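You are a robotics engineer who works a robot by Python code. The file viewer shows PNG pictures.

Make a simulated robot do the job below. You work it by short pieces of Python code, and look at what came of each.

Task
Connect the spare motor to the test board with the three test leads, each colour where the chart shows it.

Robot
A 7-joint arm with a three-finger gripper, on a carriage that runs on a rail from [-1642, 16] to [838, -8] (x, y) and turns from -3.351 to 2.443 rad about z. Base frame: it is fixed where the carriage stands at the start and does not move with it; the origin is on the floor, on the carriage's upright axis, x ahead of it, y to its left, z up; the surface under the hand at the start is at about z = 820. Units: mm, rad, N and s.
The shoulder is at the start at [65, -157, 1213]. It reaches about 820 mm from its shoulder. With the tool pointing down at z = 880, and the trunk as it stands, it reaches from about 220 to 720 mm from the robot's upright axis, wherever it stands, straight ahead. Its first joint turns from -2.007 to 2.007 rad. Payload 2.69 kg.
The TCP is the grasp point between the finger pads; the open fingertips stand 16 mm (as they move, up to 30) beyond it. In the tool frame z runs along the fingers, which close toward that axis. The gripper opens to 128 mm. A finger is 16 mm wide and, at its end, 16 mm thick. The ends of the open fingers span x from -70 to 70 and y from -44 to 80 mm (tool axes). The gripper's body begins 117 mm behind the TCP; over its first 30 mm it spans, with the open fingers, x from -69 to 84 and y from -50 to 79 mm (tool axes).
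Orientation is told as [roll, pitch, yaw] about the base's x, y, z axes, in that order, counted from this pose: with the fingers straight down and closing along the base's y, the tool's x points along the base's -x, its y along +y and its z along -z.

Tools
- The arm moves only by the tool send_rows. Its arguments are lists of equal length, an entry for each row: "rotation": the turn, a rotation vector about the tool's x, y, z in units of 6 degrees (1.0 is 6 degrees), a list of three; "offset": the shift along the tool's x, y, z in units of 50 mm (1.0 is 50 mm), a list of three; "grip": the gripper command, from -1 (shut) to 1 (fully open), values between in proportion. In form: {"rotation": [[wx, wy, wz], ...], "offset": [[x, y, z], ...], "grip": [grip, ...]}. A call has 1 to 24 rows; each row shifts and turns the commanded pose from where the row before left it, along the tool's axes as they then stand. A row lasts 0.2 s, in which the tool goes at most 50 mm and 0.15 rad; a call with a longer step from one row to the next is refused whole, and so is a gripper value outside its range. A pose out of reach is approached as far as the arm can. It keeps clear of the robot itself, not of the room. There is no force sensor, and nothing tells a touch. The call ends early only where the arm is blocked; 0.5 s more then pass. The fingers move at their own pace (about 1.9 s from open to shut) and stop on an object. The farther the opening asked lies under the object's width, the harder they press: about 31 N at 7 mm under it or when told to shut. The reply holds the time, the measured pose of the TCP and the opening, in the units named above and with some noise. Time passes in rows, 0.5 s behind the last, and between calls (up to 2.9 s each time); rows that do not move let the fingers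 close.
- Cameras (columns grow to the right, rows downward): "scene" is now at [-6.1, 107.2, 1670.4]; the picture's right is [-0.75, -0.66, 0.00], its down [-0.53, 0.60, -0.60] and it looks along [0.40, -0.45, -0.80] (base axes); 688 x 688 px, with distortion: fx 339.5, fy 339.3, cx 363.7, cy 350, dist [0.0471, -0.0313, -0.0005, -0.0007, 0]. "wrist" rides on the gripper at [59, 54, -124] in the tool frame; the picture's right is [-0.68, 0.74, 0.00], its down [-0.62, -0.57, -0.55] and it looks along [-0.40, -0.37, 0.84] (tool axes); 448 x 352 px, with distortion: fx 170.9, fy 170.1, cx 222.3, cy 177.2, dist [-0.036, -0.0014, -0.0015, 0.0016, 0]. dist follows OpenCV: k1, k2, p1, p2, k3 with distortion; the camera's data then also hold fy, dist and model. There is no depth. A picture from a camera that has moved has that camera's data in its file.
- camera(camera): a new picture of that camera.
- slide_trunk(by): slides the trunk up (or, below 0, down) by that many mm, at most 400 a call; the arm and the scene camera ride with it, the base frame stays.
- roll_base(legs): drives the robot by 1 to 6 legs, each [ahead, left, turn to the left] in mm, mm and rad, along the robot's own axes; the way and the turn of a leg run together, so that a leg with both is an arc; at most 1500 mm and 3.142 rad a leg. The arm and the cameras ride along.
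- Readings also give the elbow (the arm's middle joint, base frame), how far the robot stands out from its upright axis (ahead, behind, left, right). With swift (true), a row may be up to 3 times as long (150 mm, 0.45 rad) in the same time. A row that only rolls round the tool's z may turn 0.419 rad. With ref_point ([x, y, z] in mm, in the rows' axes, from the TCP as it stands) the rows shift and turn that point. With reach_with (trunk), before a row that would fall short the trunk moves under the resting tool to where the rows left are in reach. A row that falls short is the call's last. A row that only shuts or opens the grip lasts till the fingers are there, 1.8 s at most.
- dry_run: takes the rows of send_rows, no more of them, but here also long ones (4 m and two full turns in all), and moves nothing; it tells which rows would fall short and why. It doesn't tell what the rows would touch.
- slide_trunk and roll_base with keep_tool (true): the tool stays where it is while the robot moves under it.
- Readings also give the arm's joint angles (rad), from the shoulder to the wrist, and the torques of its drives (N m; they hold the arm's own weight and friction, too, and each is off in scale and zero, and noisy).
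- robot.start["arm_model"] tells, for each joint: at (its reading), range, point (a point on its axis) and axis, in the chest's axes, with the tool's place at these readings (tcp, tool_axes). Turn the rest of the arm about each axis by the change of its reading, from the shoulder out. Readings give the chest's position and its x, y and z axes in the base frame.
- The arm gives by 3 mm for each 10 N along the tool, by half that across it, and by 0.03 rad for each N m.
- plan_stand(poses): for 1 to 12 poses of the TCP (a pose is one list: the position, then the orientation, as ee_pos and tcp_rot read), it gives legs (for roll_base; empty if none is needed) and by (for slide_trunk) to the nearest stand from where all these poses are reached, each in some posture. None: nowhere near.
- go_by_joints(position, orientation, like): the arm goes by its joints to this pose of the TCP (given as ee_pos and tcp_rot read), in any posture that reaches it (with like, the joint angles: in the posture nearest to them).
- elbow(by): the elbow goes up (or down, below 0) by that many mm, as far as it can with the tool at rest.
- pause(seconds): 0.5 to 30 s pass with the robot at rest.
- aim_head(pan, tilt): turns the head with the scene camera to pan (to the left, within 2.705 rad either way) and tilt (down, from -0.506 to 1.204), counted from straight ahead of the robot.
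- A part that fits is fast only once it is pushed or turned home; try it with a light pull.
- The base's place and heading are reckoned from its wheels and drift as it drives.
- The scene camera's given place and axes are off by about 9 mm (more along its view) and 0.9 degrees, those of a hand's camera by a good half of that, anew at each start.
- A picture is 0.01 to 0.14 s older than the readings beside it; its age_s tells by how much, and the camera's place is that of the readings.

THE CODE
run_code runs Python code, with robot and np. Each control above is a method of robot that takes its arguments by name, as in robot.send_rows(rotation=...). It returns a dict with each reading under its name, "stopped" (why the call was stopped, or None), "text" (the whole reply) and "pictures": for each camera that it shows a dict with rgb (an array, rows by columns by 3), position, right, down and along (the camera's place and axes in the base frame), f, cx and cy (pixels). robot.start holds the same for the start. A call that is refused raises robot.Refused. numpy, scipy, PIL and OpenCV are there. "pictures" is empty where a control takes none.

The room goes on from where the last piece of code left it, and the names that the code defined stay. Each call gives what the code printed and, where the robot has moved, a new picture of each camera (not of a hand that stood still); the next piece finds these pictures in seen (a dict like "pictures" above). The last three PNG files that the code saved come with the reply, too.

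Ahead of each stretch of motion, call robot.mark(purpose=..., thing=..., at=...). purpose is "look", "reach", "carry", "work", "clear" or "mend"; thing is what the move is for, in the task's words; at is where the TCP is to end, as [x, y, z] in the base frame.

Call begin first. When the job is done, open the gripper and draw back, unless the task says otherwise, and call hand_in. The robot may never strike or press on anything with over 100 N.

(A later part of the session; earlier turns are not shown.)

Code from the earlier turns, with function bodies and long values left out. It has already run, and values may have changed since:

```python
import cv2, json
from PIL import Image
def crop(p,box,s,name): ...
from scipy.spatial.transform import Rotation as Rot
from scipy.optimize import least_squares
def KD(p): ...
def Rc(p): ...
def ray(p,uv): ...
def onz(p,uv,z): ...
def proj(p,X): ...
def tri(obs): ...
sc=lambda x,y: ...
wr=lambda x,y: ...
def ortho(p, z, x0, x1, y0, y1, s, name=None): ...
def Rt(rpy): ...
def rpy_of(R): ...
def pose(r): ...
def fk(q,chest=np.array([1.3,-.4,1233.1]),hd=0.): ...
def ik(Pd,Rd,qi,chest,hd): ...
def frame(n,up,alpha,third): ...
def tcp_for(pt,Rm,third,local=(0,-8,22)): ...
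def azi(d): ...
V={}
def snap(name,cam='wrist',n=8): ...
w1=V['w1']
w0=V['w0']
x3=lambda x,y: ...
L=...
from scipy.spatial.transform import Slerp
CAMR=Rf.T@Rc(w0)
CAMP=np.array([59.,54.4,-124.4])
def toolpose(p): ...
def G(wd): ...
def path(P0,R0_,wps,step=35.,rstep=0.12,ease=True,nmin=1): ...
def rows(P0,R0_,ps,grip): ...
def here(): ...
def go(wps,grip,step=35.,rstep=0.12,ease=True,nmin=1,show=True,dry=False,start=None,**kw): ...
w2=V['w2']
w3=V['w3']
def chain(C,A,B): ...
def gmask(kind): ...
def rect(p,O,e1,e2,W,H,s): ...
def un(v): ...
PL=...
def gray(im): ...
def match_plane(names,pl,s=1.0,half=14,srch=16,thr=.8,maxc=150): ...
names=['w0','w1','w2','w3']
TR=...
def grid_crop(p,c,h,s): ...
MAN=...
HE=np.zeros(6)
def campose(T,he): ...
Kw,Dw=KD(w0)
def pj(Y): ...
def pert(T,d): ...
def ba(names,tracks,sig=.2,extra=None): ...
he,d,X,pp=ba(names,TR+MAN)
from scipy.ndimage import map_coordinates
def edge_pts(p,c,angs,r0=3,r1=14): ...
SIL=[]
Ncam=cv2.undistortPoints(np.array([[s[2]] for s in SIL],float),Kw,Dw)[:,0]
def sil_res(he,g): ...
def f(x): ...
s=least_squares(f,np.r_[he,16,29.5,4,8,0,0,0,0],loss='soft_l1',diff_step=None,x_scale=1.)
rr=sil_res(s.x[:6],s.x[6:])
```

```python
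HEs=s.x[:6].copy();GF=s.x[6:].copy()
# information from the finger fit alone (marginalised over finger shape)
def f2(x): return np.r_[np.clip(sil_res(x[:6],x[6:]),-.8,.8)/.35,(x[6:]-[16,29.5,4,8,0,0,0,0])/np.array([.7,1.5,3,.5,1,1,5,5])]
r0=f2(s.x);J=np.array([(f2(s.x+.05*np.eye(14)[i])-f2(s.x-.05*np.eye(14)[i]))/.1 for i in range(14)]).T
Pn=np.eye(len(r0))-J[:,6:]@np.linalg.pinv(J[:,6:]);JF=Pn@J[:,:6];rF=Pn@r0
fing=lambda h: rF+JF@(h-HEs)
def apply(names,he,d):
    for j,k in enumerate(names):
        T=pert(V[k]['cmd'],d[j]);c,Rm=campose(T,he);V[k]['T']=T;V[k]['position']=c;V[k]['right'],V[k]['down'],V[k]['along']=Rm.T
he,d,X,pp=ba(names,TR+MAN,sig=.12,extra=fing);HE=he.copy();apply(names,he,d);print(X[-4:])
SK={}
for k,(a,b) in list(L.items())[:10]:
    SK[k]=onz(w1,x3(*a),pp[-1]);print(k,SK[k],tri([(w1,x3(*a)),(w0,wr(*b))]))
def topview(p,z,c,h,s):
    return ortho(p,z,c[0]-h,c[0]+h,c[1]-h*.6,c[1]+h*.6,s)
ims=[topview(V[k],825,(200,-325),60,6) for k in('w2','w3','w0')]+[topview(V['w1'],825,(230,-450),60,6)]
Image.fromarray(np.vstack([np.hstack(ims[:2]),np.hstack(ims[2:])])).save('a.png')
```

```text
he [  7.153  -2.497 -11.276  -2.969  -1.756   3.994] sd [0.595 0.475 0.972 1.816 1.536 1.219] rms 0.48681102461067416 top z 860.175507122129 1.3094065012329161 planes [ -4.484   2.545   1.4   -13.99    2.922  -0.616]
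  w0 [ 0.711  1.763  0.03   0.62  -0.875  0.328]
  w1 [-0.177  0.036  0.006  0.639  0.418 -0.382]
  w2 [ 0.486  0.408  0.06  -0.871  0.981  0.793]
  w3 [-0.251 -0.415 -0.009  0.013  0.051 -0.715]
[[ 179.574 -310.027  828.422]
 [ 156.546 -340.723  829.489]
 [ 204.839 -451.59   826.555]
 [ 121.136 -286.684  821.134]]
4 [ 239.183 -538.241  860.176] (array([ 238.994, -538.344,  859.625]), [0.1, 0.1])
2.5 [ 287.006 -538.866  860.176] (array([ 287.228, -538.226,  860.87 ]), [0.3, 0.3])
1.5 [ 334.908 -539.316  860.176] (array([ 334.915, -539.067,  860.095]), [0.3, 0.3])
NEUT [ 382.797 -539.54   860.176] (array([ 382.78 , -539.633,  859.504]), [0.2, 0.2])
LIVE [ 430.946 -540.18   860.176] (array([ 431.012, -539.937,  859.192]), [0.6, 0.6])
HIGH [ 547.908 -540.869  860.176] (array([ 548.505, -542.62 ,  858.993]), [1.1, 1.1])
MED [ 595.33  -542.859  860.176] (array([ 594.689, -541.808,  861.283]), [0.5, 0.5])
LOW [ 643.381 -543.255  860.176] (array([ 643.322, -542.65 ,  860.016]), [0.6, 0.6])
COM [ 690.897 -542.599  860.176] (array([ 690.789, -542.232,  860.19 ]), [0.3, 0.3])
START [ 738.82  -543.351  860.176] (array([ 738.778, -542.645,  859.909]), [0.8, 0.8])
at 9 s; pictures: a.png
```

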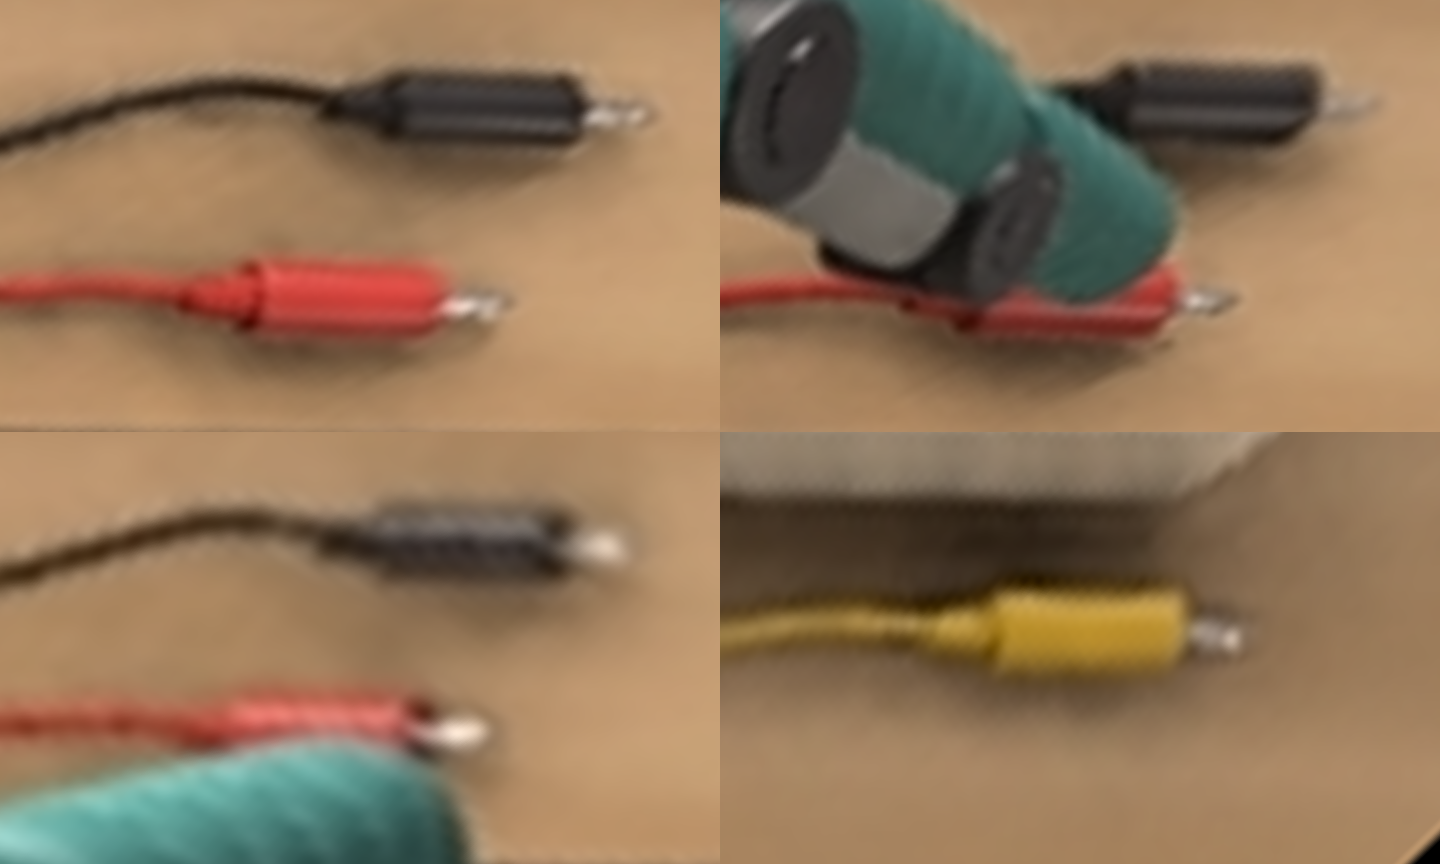

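```python
from scipy.spatial import ConvexHull
def circ(c,n,r,N=48):
    a=un(np.cross(n,[.3,.9,.1]));b=np.cross(n,a);t=np.linspace(0,2*np.pi,N,endpoint=False)
    return c+r*(np.cos(t)[:,None]*a+np.sin(t)[:,None]*b)
def pw(p,X): return pj((np.atleast_2d(X)-p['position'])@Rc(p))
PD={'R':6.3,'L':30.,'pin':14.}
def hull_of(p,S,n,Rb,Lb):
    u=pw(p,np.vstack([circ(S,n,Rb),circ(S-Lb*n,n,Rb)]));return u,ConvexHull(u)
def hull_d(h,pts): return (pts@h.equations[:,:2].T+h.equations[:,2]).max(1)
def finger_px(p):
    im=cv2.GaussianBlur(p['f32'],(0,0),.6);return ((im[...,1]-im[...,0])>9)&((im[...,1]-im[...,2])>-3)
def plug_edges(p,S,n,Rb,Lb,rng=2.2,excl=None,minc=25):
    u,h=hull_of(p,S,n,Rb,Lb);v=u[h.vertices];v=np.vstack([v,v[:1]]);s_=np.r_[0,np.cumsum(np.linalg.norm(np.diff(v,axis=0),axis=1))]
    ss=np.arange(0,s_[-1],1.);pts=np.c_[np.interp(ss,s_,v[:,0]),np.interp(ss,s_,v[:,1])]
    nr=h.equations[(pts@h.equations[:,:2].T+h.equations[:,2]).argmax(1),:2]
    m=np.zeros((352,448),np.uint8)
    for A in(np.vstack([circ(S-Lb*n,n,4.3),circ(S-(Lb+12)*n,n,2.5)]),np.vstack([circ(S,n,2),circ(S+14*n,n,2)])):
        cv2.fillConvexPoly(m,(cv2.convexHull(pw(p,A).astype(np.float32))*16).astype(np.int32),1,shift=4)
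    m|=finger_px(p).astype(np.uint8)
    for pl in excl or []: cv2.fillPoly(m,[np.array(pl,np.int32)],1)
    fm=cv2.dilate(finger_px(p).astype(np.uint8),np.ones((3,3),np.uint8));out=[];t=np.arange(-rng,rng+.01,.1)
    for q,nn in zip(pts,nr):
        xy=q+t[:,None]*nn;ii=np.round(xy).astype(int)
        if ii.min()<1 or ii[:,0].max()>446 or ii[:,1].max()>350: continue
        if m[ii[len(t)//2+8:,1],ii[len(t)//2+8:,0]].any() or fm[ii[:,1],ii[:,0]].any(): continue
        c=np.stack([map_coordinates(p['f32'][...,k],[xy[:,1],xy[:,0]],order=1) for k in range(3)],1)
        dv=c[-4:].mean(0)-c[:4].mean(0)
        if np.linalg.norm(dv)<minc: continue
        al=(c-c[:4].mean(0))@dv/(dv@dv);k=np.where((al[:-1]<.5)&(al[1:]>=.5))[0]
        if len(k)!=1: continue
        k=k[0];out.append(q+(t[k]+.1*(.5-al[k])/(al[k+1]-al[k]))*nn)
    return np.array(out).reshape(-1,2)
def draw_plug(p,S,n,h=30,s=10,pts=None,extra=None,c=None):
    c=pw(p,S-10*n)[0] if c is None else c;im=grid_crop(p,c,h,s);o=np.array([int(c[0])-h,int(c[1])-h])
    T=lambda u:(((u-o+.5)*s)*16).astype(np.int32)
    for A in(np.vstack([circ(S,n,PD['R']),circ(S-PD['L']*n,n,PD['R'])]),np.vstack([circ(S,n,2),circ(S+PD['pin']*n,n,2)])):
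        u=pw(p,A);cv2.polylines(im,[T(u[ConvexHull(u).vertices])],True,(0,255,255),1,cv2.LINE_AA,4)
    for q in (pts if pts is not None else []): cv2.circle(im,tuple(int(v) for v in T(q)),24,(255,255,255),-1,cv2.LINE_AA,4)
    for A in extra or []: cv2.polylines(im,[T(pw(p,A))],True,(255,0,255),1,cv2.LINE_AA,4)
    return im
def nv(a,b): return np.array([np.cos(a)*np.cos(b),np.sin(a)*np.cos(b),np.sin(b)])
def fit_lying(views,S,yaw,free=False,zs=1.0,excl={},name='a.png',z0=None):
    z0=820+PD['R'] if z0 is None else z0
    x=np.r_[S,yaw,0,PD['R'],PD['L']]
    for it in range(5):
        E={k:plug_edges(V[k],x[:3],nv(*x[3:5]),x[5],x[6],excl=excl.get(k),rng=3 if it<2 else 2.2) for k in views}
        def f(x):
            return np.concatenate([hull_d(hull_of(V[k],x[:3],nv(*x[3:5]),x[5],x[6])[1],E[k])/.3 for k in views]+[[(x[2]-z0)/zs,x[4]/.02,(x[5]-PD['R'])/(1 if free else .1),(x[6]-PD['L'])/(3 if free else .2)]])
        s=least_squares(f,x,loss='soft_l1',x_scale=[1,1,1,.03,.03,1,1]);x=s.x
    print('S',x[:3],'yaw/pitch',np.degrees(x[3:5]),'R,L',x[5:],'n',[len(E[k]) for k in views],'rms px',.3*np.sqrt(np.mean(s.fun[:-4]**2)).round(2))
    if name: Image.fromarray(np.hstack([draw_plug(V[k],x[:3],nv(*x[3:5]),h=24,pts=E[k]) for k in views])).save(name)
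    return x
KN=[[(245,155),(252,146),(258,143),(264,152),(270,170),(255,175)]]
xr=fit_lying(['w2','w3'],(190,-311.5,826),np.pi,True,3,{'w3':KN},'a.png')
xk=fit_lying(['w2','w3'],(166,-342,826),np.pi,True,3,{},'b.png')
xy=fit_lying(['w1','w2'],(214,-452,826),np.pi,True,3,{},'c.png')
```

```text
S [ 190.505 -311.708  827.801] yaw/pitch [177.947  -0.129] R,L [ 4.857 29.582] n [39, 14] rms px 0.33899999999999997
S [ 166.739 -342.204  826.274] yaw/pitch [178.97    0.426] R,L [ 6.146 28.657] n [39, 33] rms px 0.183
S [ 216.729 -452.459  828.748] yaw/pitch [179.514  -0.199] R,L [ 5.259 28.307] n [41, 31] rms px 0.174
at 9 s; pictures: a.png, b.png, c.png
```

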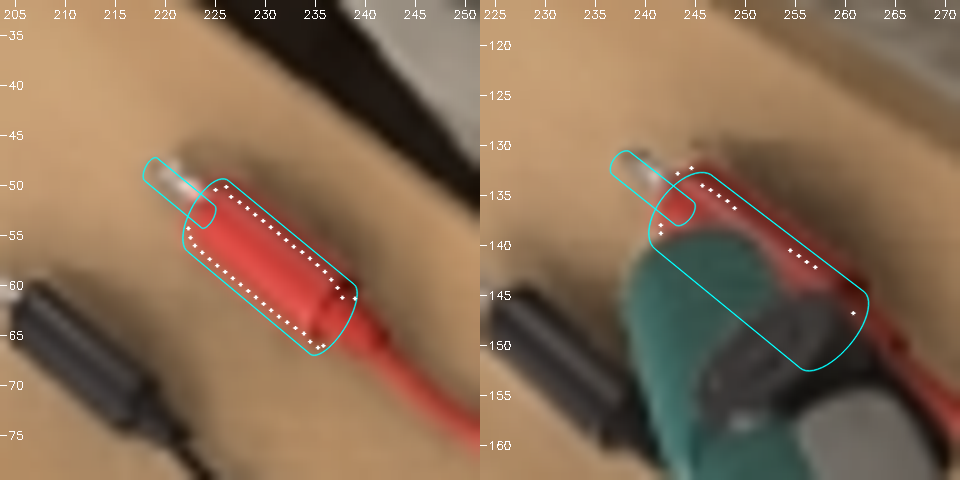

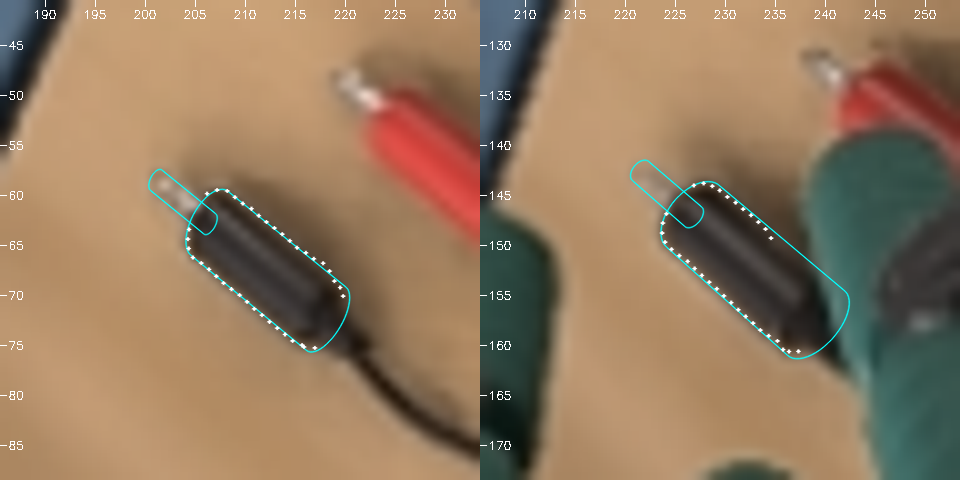

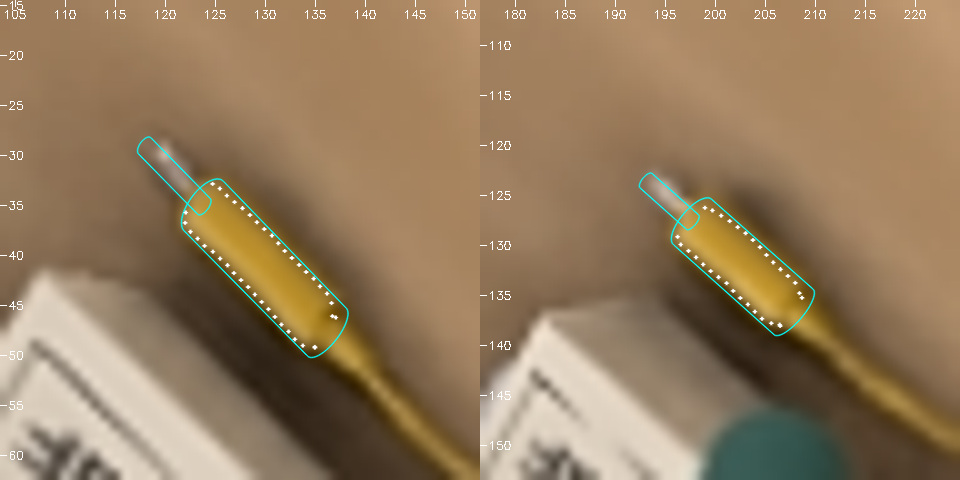

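```python
PD.update(R=6.3,L=29.7,pin=13.7)
def feat(p,col):
    im=p['f32'];s_=im.sum(2)+30
    if col=='r': return ((im[...,0]-im[...,1])/s_*400)[...,None]
    if col=='y': return ((im[...,1]-im[...,2])/s_*600)[...,None]
    return im
COL='r'
def plug_edges(p,S,n,Rb,Lb,rng=2.2,excl=None,minc=25):
    u,h=hull_of(p,S,n,Rb,Lb);v=u[h.vertices];v=np.vstack([v,v[:1]]);s_=np.r_[0,np.cumsum(np.linalg.norm(np.diff(v,axis=0),axis=1))]
    ss=np.arange(0,s_[-1],1.);pts=np.c_[np.interp(ss,s_,v[:,0]),np.interp(ss,s_,v[:,1])]
    nr=h.equations[(pts@h.equations[:,:2].T+h.equations[:,2]).argmax(1),:2]
    m=np.zeros((352,448),np.uint8);F=feat(p,COL)
    for A in(np.vstack([circ(S-Lb*n,n,4.3),circ(S-(Lb+12)*n,n,2.5)]),np.vstack([circ(S,n,2),circ(S+14*n,n,2)])):
        cv2.fillConvexPoly(m,(cv2.convexHull(pw(p,A).astype(np.float32))*16).astype(np.int32),1,shift=4)
    fm=finger_px(p).astype(np.uint8)
    fm=cv2.dilate(fm,np.ones((3,3),np.uint8))
    for pl in excl or []: cv2.fillPoly(fm,[np.array(pl,np.int32)],1)
    out=[];t=np.arange(-rng,rng+.01,.1)
    for q,nn in zip(pts,nr):
        xy=q+t[:,None]*nn;ii=np.round(xy).astype(int)
        if ii.min()<1 or ii[:,0].max()>446 or ii[:,1].max()>350: continue
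        if m[ii[len(t)//2+8:,1],ii[len(t)//2+8:,0]].any() or fm[ii[:,1],ii[:,0]].any(): continue
        c=np.stack([map_coordinates(F[...,k],[xy[:,1],xy[:,0]],order=1) for k in range(F.shape[2])],1)
        dv=c[-4:].mean(0)-c[:4].mean(0)
        if np.linalg.norm(dv)<minc or (COL!='k' and dv[0]>0) or (COL=='k' and dv.sum()<0): continue
        al=(c-c[:4].mean(0))@dv/(dv@dv);k=np.where((al[:-1]<.5)&(al[1:]>=.5))[0]
        if len(k)!=1: continue
        k=k[0];out.append(q+(t[k]+.1*(.5-al[k])/(al[k+1]-al[k]))*nn)
    return np.array(out).reshape(-1,2)
COL='y';xy=fit_lying(['w1','w2'],(214,-452,826),np.pi,True,3,{},None)
COL='r';xr=fit_lying(['w2','w3'],(190,-311.5,826),np.pi,True,3,{'w3':KN},'b.png')
CMD=V['w3']['cmd']
def mv(wps,grip,dry=False,**kw):
    global CMD
    r=go(wps,grip,start=CMD,dry=dry,**kw)
    if not dry:
        CMD=(np.array(wps[-1][0],float),wps[-1][1])
        if r['stopped']: print('!!! STOPPED',r['text'])
    return r
def wsnap(name,n=8):
    p=snap(name,n=n);p['cmd']=CMD;p['given']=toolpose(p);p['T']=CMD;p['mask']=gmask('n')
    c,Rm=campose(CMD,HE);p['position']=c;p['right'],p['down'],p['along']=Rm.T;return p
AL=33;PINCH=np.array([0,-7.7,26.4])
def grasp_pose(S,yaw,third,al=AL,back=21.,z=827.2):
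    n=nv(yaw,0);Rm=frame(n,(0,0,1),al,third);pt=np.array(S)-back*n;pt[2]=z
    return tcp_for(pt,Rm,third,PINCH),Rm
Pg,Rg=grasp_pose(xr[:3],np.radians(179.5),330);print(Pg)
robot.mark(purpose='reach',thing='red test lead, plug for the test board',at=Pg.tolist())
r=mv([(Pg+[0,0,14],Rg)],G(33),step=18)
p=wsnap('w4');Image.fromarray(draw_plug(p,xr[:3],nv(*xr[3:5]),h=40,s=10)).save('a.png')
```

```text
S [ 217.55  -452.747  828.243] yaw/pitch [178.315  -0.854] R,L [ 8.274 28.49 ] n [47, 36] rms px 0.258
S [ 189.872 -310.666  825.863] yaw/pitch [178.087  -0.095] R,L [ 6.139 28.664] n [40, 26] rms px 0.156
[ 228.818 -311.006  848.036]
rows 4 stopped None t 9.9 ee [227.3, -312.3, 864.5] w 32.4
 cam-tcp [ 226.06  -312.263  864.636] err [-2.758 -1.257  2.599] rot err deg [-0.108  0.054 -0.133]
 q [0.852, 1.161, 1.419, 2.201, -2.641, 1.48, 0.552] tau [0.03, -0.56, -10.69, 0.8, 0.76, 1.38, -0.01] chest [392.0, -3.4, 1230.5]
at 10 s; pictures: scene, wrist, b.png, a.png
```

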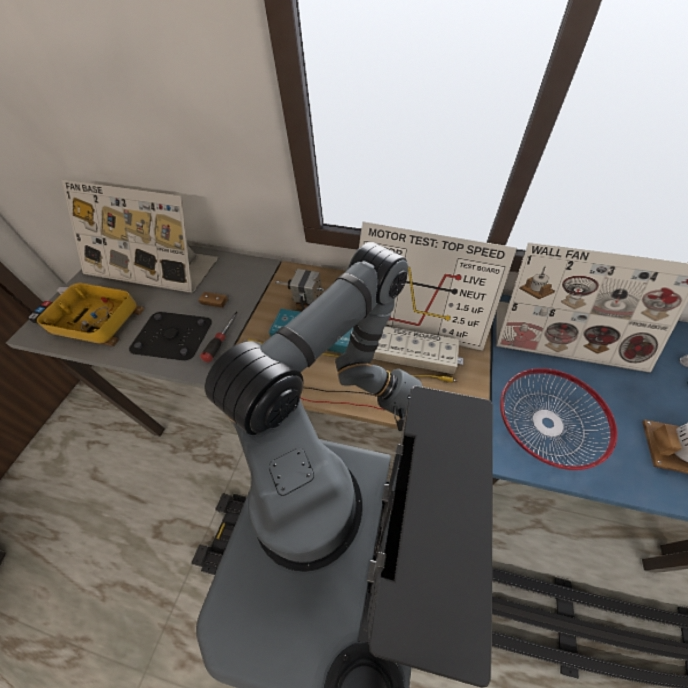

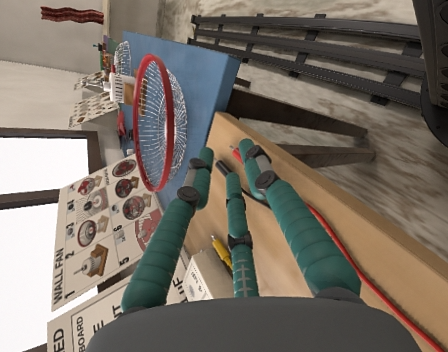

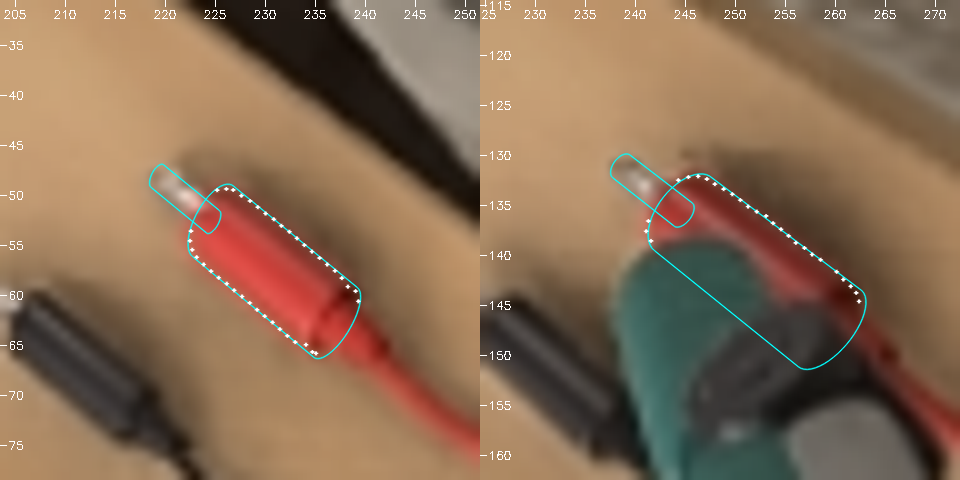

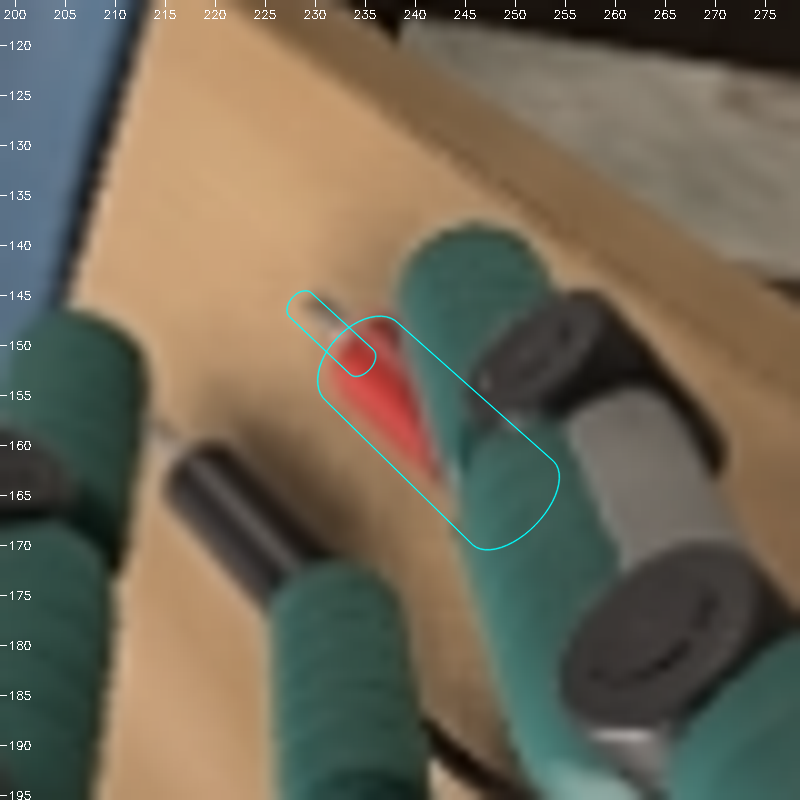

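```python
def plane_upd(g,a,b,c):
    O,u1,u2,W,H=PL0[g];nn=np.cross(u1,u2);v1=un(u1+nn*b/200);v2=u2+nn*c/200;v2=un(v2-v1*(v2@v1));return (O+a*nn,v1,v2,W,H)
PL0=dict(PL)
PL['chart']=plane_upd('chart',*pp[:3]);PL['fan']=plane_upd('fan',*pp[3:6]);PL['top']=(np.array([208,-582,pp[6]]),)+PL0['top'][1:]
names=['w0','w1','w2','w3','w4']
def retrack(names,planes=('chart','fan','top')):
    TR=[]
    for k in planes:
        t=match_plane(names,PL[k],srch=8);print(k,len(t),{n:sum(n in x for x in t) for n in names});TR+=[(k,x) for x in t]
    return TR
TR=retrack(names)
MAN[3][1]['w4']=(215.6,111.6)
he,d,X,pp2=ba(names,TR+MAN,sig=.12,extra=fing);HE=he.copy();apply(names,he,d);print(X[-4:])
COL='k';xk=fit_lying(['w2','w3','w4'],(166,-342,826),np.pi,True,3,{},'b.png')
COL='r';xr=fit_lying(['w2','w3','w4'],(190,-311.5,826),np.pi,True,3,{'w3':KN,'w4':KN},'a.png')
Image.fromarray(grid_crop(V['w4'],(216,112),20,12)).save('c.png')
```

```text
chart 54 {'w0': 53, 'w1': 36, 'w2': 45, 'w3': 2, 'w4': 2}
fan 122 {'w0': 45, 'w1': 0, 'w2': 86, 'w3': 116, 'w4': 113}
top 38 {'w0': 37, 'w1': 38, 'w2': 3, 'w3': 7, 'w4': 2}
he [  6.982  -2.717 -10.193  -3.283  -1.721   3.648] sd [0.581 0.43  0.849 1.498 1.518 1.159] rms 0.36148130872721135 top z 858.2412454694687 0.9776199490374986 planes [ 1.768 -0.011 -0.007  2.473 -0.432  0.036]
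  w0 [-0.144  1.565  0.117  0.195 -0.476 -0.   ]
  w1 [-0.224 -0.261 -0.11   0.42   0.892 -0.742]
  w2 [ 0.68   0.667  0.136 -0.51   0.69   1.615]
  w3 [ 0.365 -0.026 -0.506  0.254 -0.185  0.114]
  w4 [-0.723 -0.326  0.55  -0.265 -0.472 -1.135]
[[ 178.929 -310.092  826.618]
 [ 155.885 -340.917  827.697]
 [ 204.361 -452.143  824.531]
 [ 120.39  -286.438  819.727]]
S [ 165.533 -342.362  823.995] yaw/pitch [178.726  -0.019] R,L [ 5.989 29.31 ] n [39, 32, 32] rms px 0.21
S [ 188.848 -310.66   823.643] yaw/pitch [178.028  -0.551] R,L [ 6.086 29.077] n [40, 25, 16] rms px 0.156
at 10 s; pictures: b.png, a.png, c.png
```

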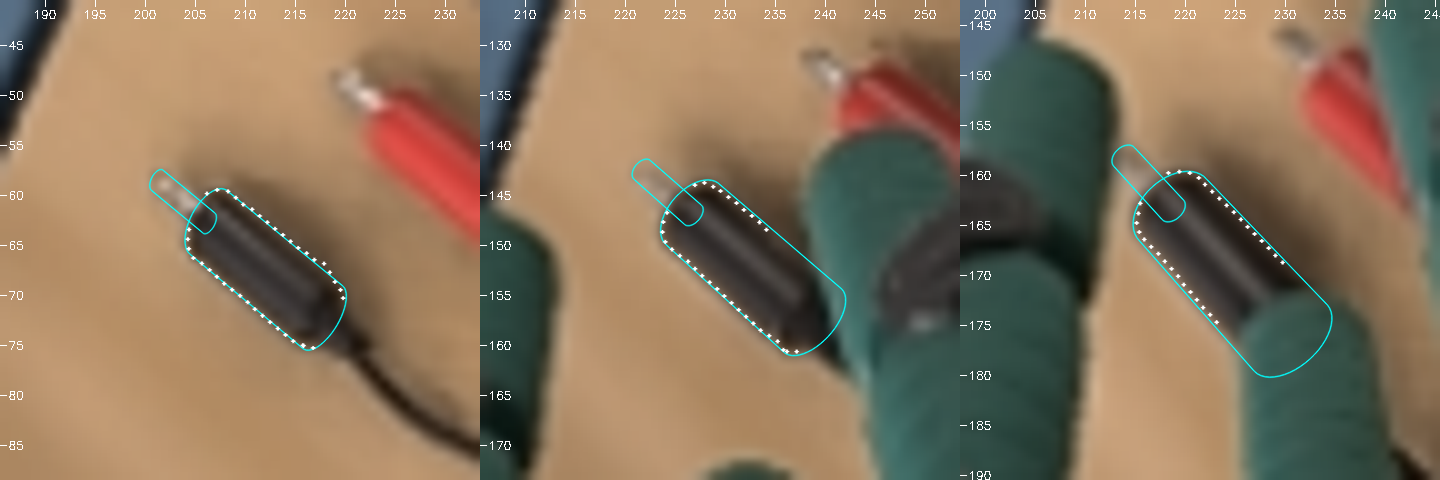

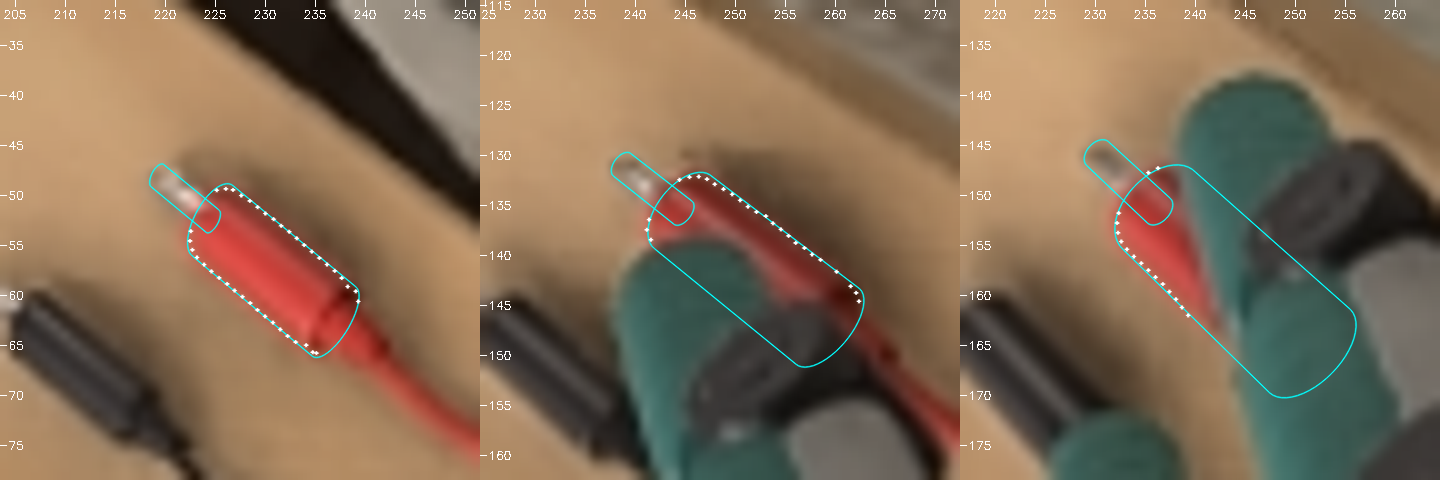

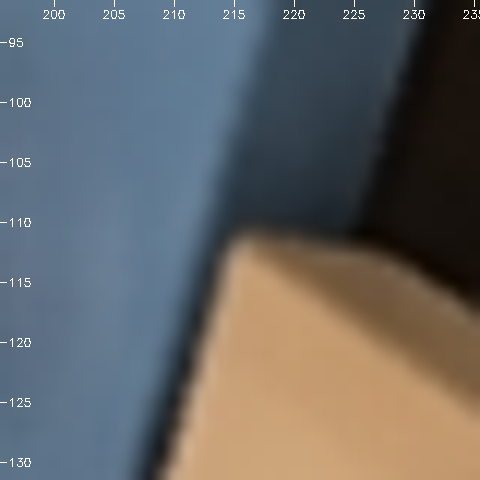

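```python
PD.update(R=6.05,L=29.6,pin=14)
def corr(Tt,p):
    # command that gives true pose Tt, by the offset seen in view p
    dR=p['cmd'][1]@p['T'][1].T
    return Tt[0]+(p['cmd'][0]-p['T'][0]),dR@Tt[1]
Tg=corr(grasp_pose(xr[:3],np.radians(178.8),330,z=824.8),V['w4']);print(Tg[0],CMD[0])
def descend_and_shut(Tg):
    global CMD
    ps=[(CMD[0]+(Tg[0]+[0,0,1.5]-CMD[0])*f,Slerp([0,1],Rot.from_matrix([CMD[1],Tg[1]]))(f).as_matrix()) for f in(.3,.7,1.)]+[(Tg[0],Tg[1])]*2
    r=robot.send_rows(**rows(*CMD,ps,[G(23)]*4+[-1]));CMD=Tg
    print(r['stopped'],r['clock'],r['ee_pos'],np.array(r['ee_pos'])-Tg[0],'w',r['gripper_width'],r['joint torques']);return r
r=descend_and_shut(Tg)
p=wsnap('w5');print(p['given'][0]-CMD[0]);Image.fromarray(np.hstack([draw_plug(p,xr[:3],nv(*xr[3:5]),h=30,s=12),grid_crop(p,pw(p,xr[:3]-10*nv(*xr[3:5]))[0],30,12)])).save('a.png')
```

```text
[ 228.51  -311.15   845.086] [ 228.818 -311.006  862.036]
None 11.4 [228.4, -312.0, 848.2] [-0.11  -0.85   3.114] w 16.3 [0.39, -0.1, -9.16, 1.11, -0.22, 0.01, 0.1]
[-0.45  -1.635  2.073]
at 11 s; pictures: scene, wrist, a.png
```

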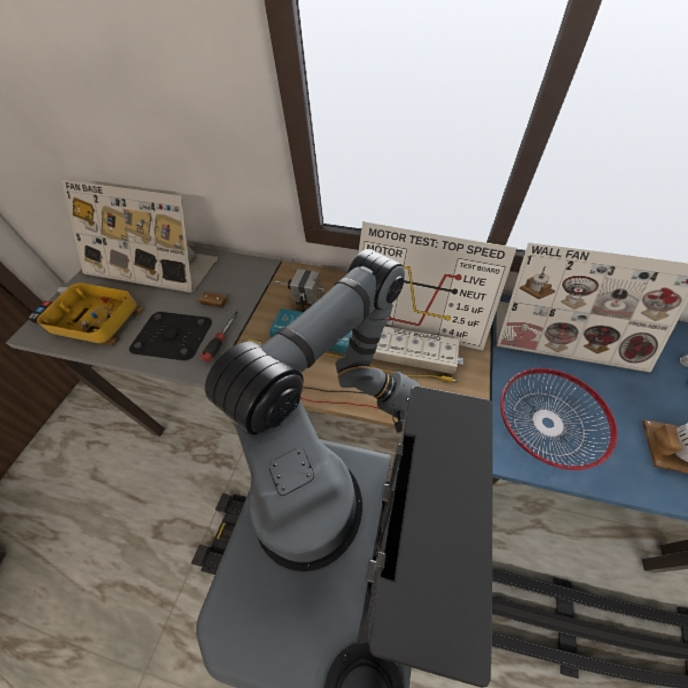

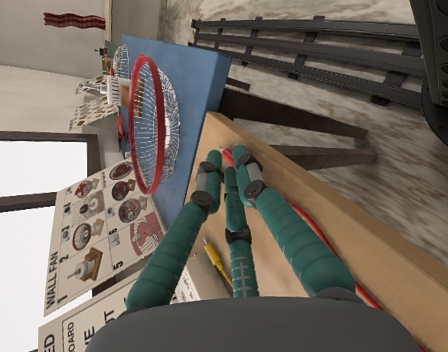

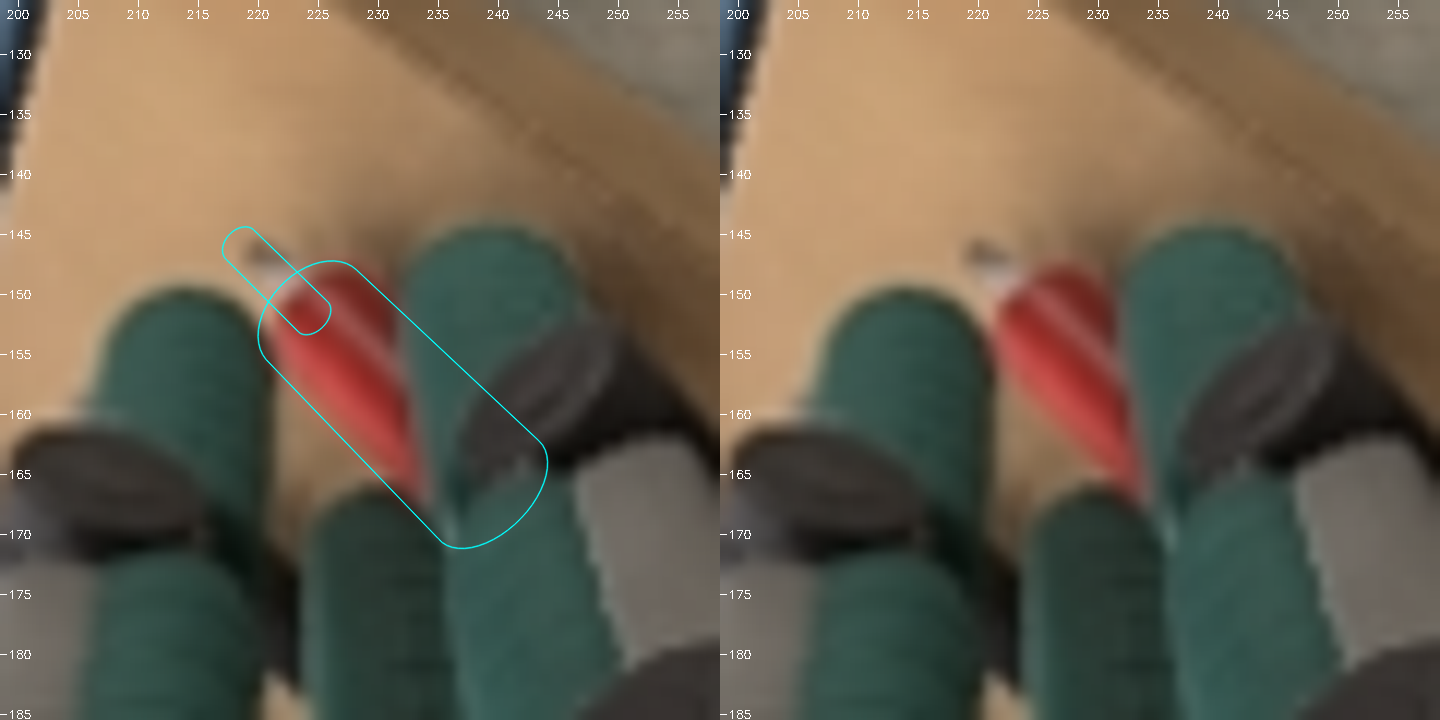

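```python
def pin_pose(pt,Rm,third): return tcp_for(pt,Rm,third,PINCH),Rm
def pinch_of(T,third): return T[0]+T[1]@Rot.from_euler('z',third-90,degrees=True).as_matrix()@PINCH
def slerp(Ra,Rb,f): return Slerp([0,1],Rot.from_matrix([Ra,Rb]))(f).as_matrix()
for k,(a,b) in list(L.items())[:10]: SK[k]=onz(w1,x3(*a),pp2[-1])
print(SK)
g=pinch_of(CMD,330)
for h in(180,160,140):
    Ri=frame((0,0,-1),azi(h),AL,330)
    W=[pin_pose(g+[2,-2,22],slerp(CMD[1],Ri,.04),330),pin_pose((265,-365,905),slerp(CMD[1],Ri,.35),330),pin_pose((375,-490,940),slerp(CMD[1],Ri,.85),330),pin_pose(SK['LIVE']+[0,0,55],Ri,330)]
    mv(W,-1,dry=True,step=25)
    q=np.array(r['joint angles'])
    for pz,rz in path(*CMD,W,25)[::2]:
        q,e=ik(pz,rz,q,(392,-3,1231),-.007);print('   ',q.round(2),round(e,1))
```

```text
{'4': array([ 238.864, -539.045,  858.241]), '2.5': array([ 286.79 , -539.661,  858.241]), '1.5': array([ 334.79 , -540.101,  858.241]), 'NEUT': array([ 382.77 , -540.314,  858.241]), 'LIVE': array([ 431.005, -540.945,  858.241]), 'HIGH': array([ 548.151, -541.609,  858.241]), 'MED': array([ 595.639, -543.591,  858.241]), 'LOW': array([ 643.751, -543.976,  858.241]), 'COM': array([ 691.321, -543.309,  858.241]), 'START': array([ 739.293, -544.051,  858.241])}
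16 every row is in reach
    [ 0.86  1.16  1.41  2.2  -2.63  1.43  0.56] 0.0
    [ 0.94  1.15  1.08  2.38 -2.6   1.1   0.57] 0.0
    [ 1.08  1.01  0.8   2.41 -2.34  0.64  0.47] 0.0
    [ 1.41  0.61  0.64  2.4  -1.73  0.29  0.08] 0.0
    [ 1.73  0.2   0.6   2.27 -0.25  0.31 -1.32] 0.0
    [ 1.82  0.13  0.68  2.04  0.19  0.61 -1.89] 0.0
    [ 1.86  0.09  0.81  1.82  0.32  0.87 -2.11] 0.0
    [ 1.87  0.07  0.98  1.62  0.4   1.02 -2.22] 0.0
16 every row is in reach
    [ 0.86  1.16  1.41  2.2  -2.63  1.43  0.57] 0.0
    [ 0.93  1.16  1.08  2.37 -2.59  1.09  0.62] 0.0
    [ 1.05  1.04  0.81  2.4  -2.35  0.65  0.58] 0.0
    [ 1.32  0.74  0.65  2.41 -1.91  0.3   0.38] 0.0
    [ 1.82  0.07  0.57  2.37 -0.36  0.16 -0.87] 0.0
    [ 1.95 -0.06  0.61  2.21  0.5   0.39 -1.77] 0.0
    [ 1.95 -0.01  0.71  2.07  0.71  0.61 -2.06] 0.0
    [ 1.94 -0.01  0.87  1.94  0.88  0.73 -2.24] 0.0
17 every row is in reach
    [ 0.86  1.16  1.41  2.19 -2.63  1.43  0.58] 0.0
    [ 0.91  1.17  1.11  2.35 -2.58  1.12  0.67] 0.0
    [ 1.    1.09  0.85  2.39 -2.39  0.72  0.7 ] 0.0
    [ 1.15  0.95  0.69  2.39 -2.13  0.38  0.66] 0.0
    [ 1.49  0.54  0.58  2.43 -1.73  0.13  0.56] 0.0
    [ 1.71  0.28  0.56  2.38 -2.24 -0.14  1.35] 0.0
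    [ 1.65  0.43  0.62  2.28 -1.89 -0.39  1.15] 0.0
    [ 1.59  0.51  0.73  2.19 -1.66 -0.55  1.06] 0.0
    [ 1.53  0.57  0.86  2.12 -1.48 -0.66  0.99] 0.0
at 11 s; pictures: scene, wrist
```

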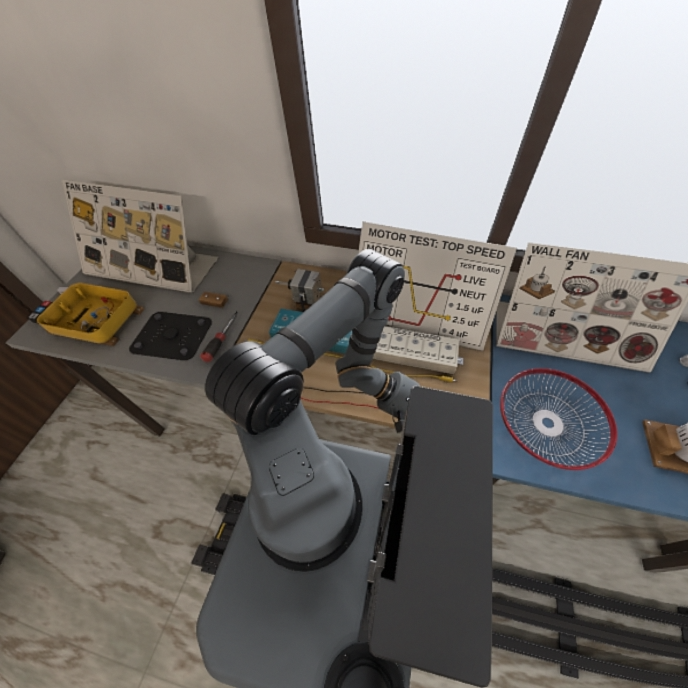

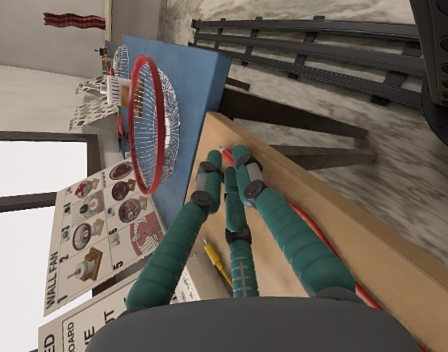

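```python
Ri=frame((0,0,-1),azi(180),AL,330)
W=[pin_pose(g+[2,-2,22],slerp(CMD[1],Ri,.04),330),pin_pose((265,-365,905),slerp(CMD[1],Ri,.35),330),pin_pose((375,-490,940),slerp(CMD[1],Ri,.85),330),pin_pose(SK['LIVE']+[0,0,55],Ri,330)]
robot.mark(purpose='carry',thing='red test lead plug to the LIVE socket',at=W[-1][0].tolist())
r=mv(W[:2],-1,step=22,rstep=.1)
p=wsnap('w6')
def T3(third): return Rot.from_euler('z',third-90,degrees=True).as_matrix()
def nominal_plug(third,al=AL,back=21):
    n=T3(third)@np.array([0,np.sin(np.radians(al)),np.cos(np.radians(al))]);up=T3(third)@np.array([0,np.cos(np.radians(al)),-np.sin(np.radians(al))])
    return T3(third)@PINCH+back*n-2*up,n,up
St,nt,ut=nominal_plug(330);T=p['T']
Image.fromarray(np.hstack([draw_plug(p,T[0]+T[1]@St,T[1]@nt,h=30,s=12),grid_crop(p,pw(p,T[0]+T[1]@(St-10*nt))[0],30,12)])).save('a.png')
```

```text
rows 7 stopped None t 13.2 ee [267.2, -366.7, 932.1] w 16.3
 cam-tcp [ 266.693 -365.493  930.832] err [-2.73  -0.33  -1.309] rot err deg [ 0.023  0.204 -0.111]
 q [1.089, 1.016, 0.752, 2.365, -2.168, 0.506, 0.332] tau [-0.03, 0.22, -10.25, -1.82, -0.08, 0.7, 0.08] chest [391.9, -3.6, 1230.3]
at 13 s; pictures: scene, wrist, a.png
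```

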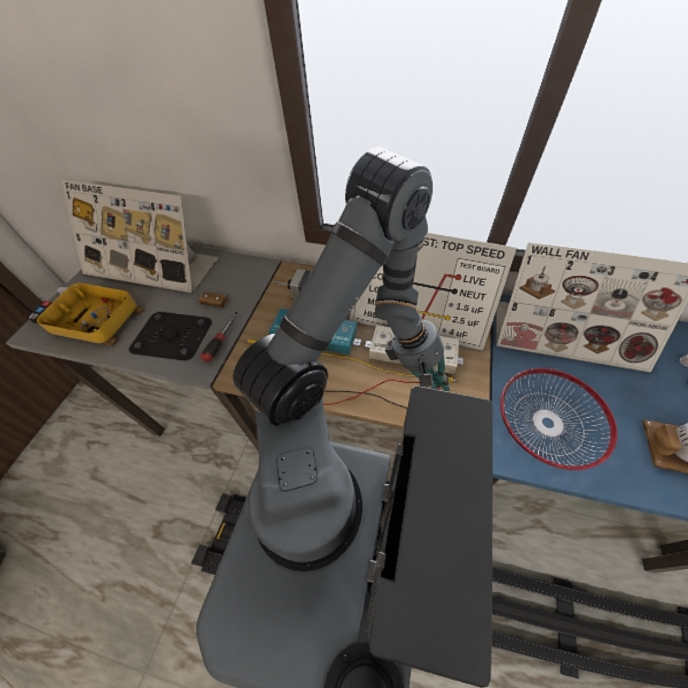

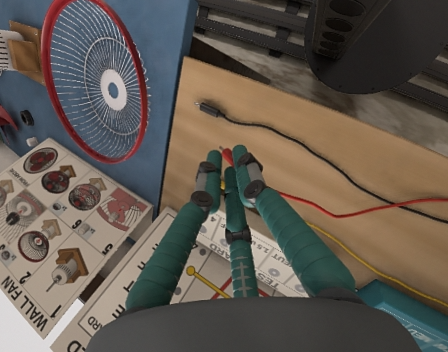

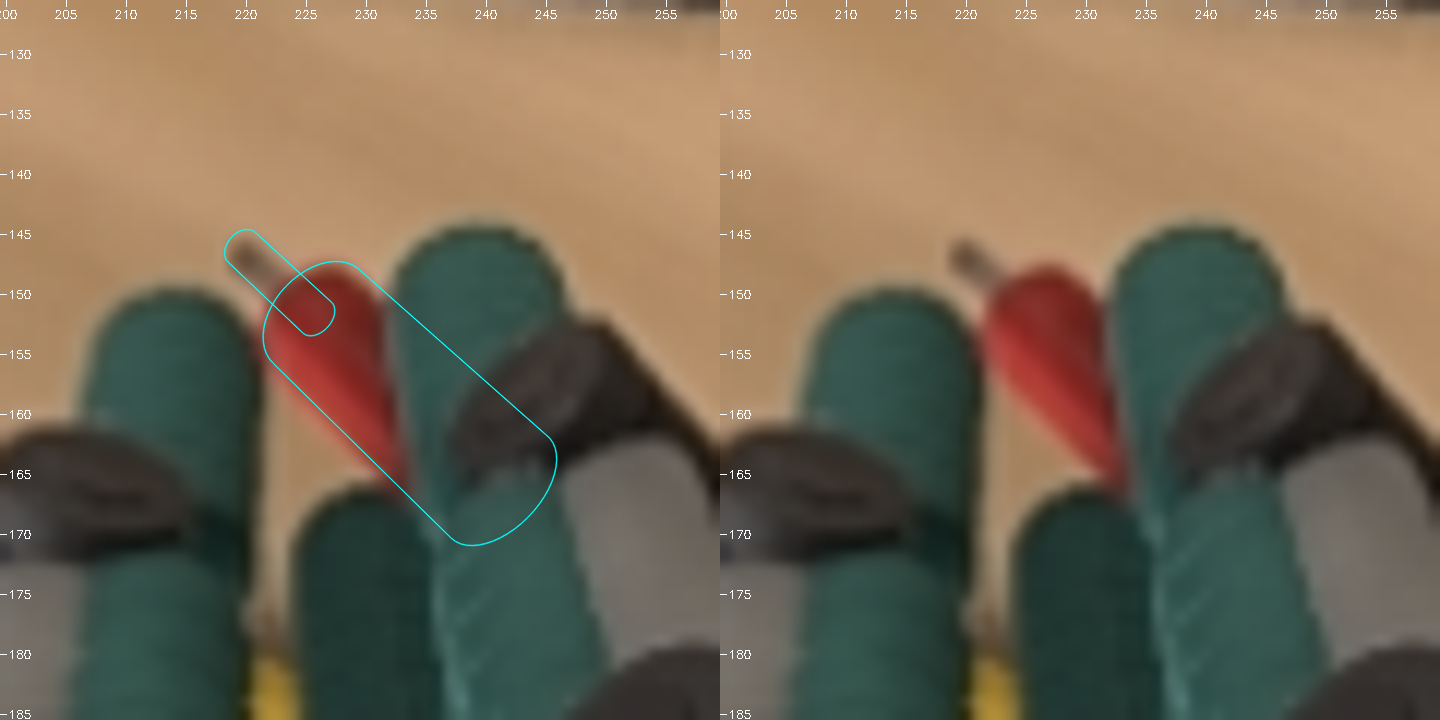

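```python
def tip_pose(pt,Rm,St,nt): return np.array(pt,float)-Rm@(St+PD['pin']*nt),Rm
r=mv([W[2],tip_pose(SK['LIVE']+[0,0,20],Ri,St,nt)],-1,step=25,rstep=.11)
p=wsnap('w7')
def show_ins(p,St,nt,sk,name='a.png',h=30,s=12):
    T=p['T'];S=T[0]+T[1]@St;n=T[1]@nt;c=pw(p,S+8*n)[0]
    Image.fromarray(np.hstack([draw_plug(p,S,n,h=h,s=s,c=c,extra=[circ(sk,np.array([0,0,1.]),9),circ(sk,np.array([0,0,1.]),2.2)]),grid_crop(p,c,h,s)])).save(name)
show_ins(p,St,nt,SK['LIVE']);crop(p,(0,0,448,352),3,'b.png')
```

```text
rows 12 stopped None t 16.2 ee [408.6, -543.0, 931.5] w 16.3
 cam-tcp [ 408.368 -542.588  931.572] err [ 0.199 -1.643  0.383] rot err deg [-0.127  0.249  0.279]
 q [1.728, 0.253, 1.047, 1.532, 0.367, 1.093, -2.264] tau [-0.17, 0.34, -14.24, -3.09, 0.54, 0.86, 0.08] chest [393.1, -2.6, 1231.7]
at 16 s; pictures: scene, wrist, a.png, b.png
```

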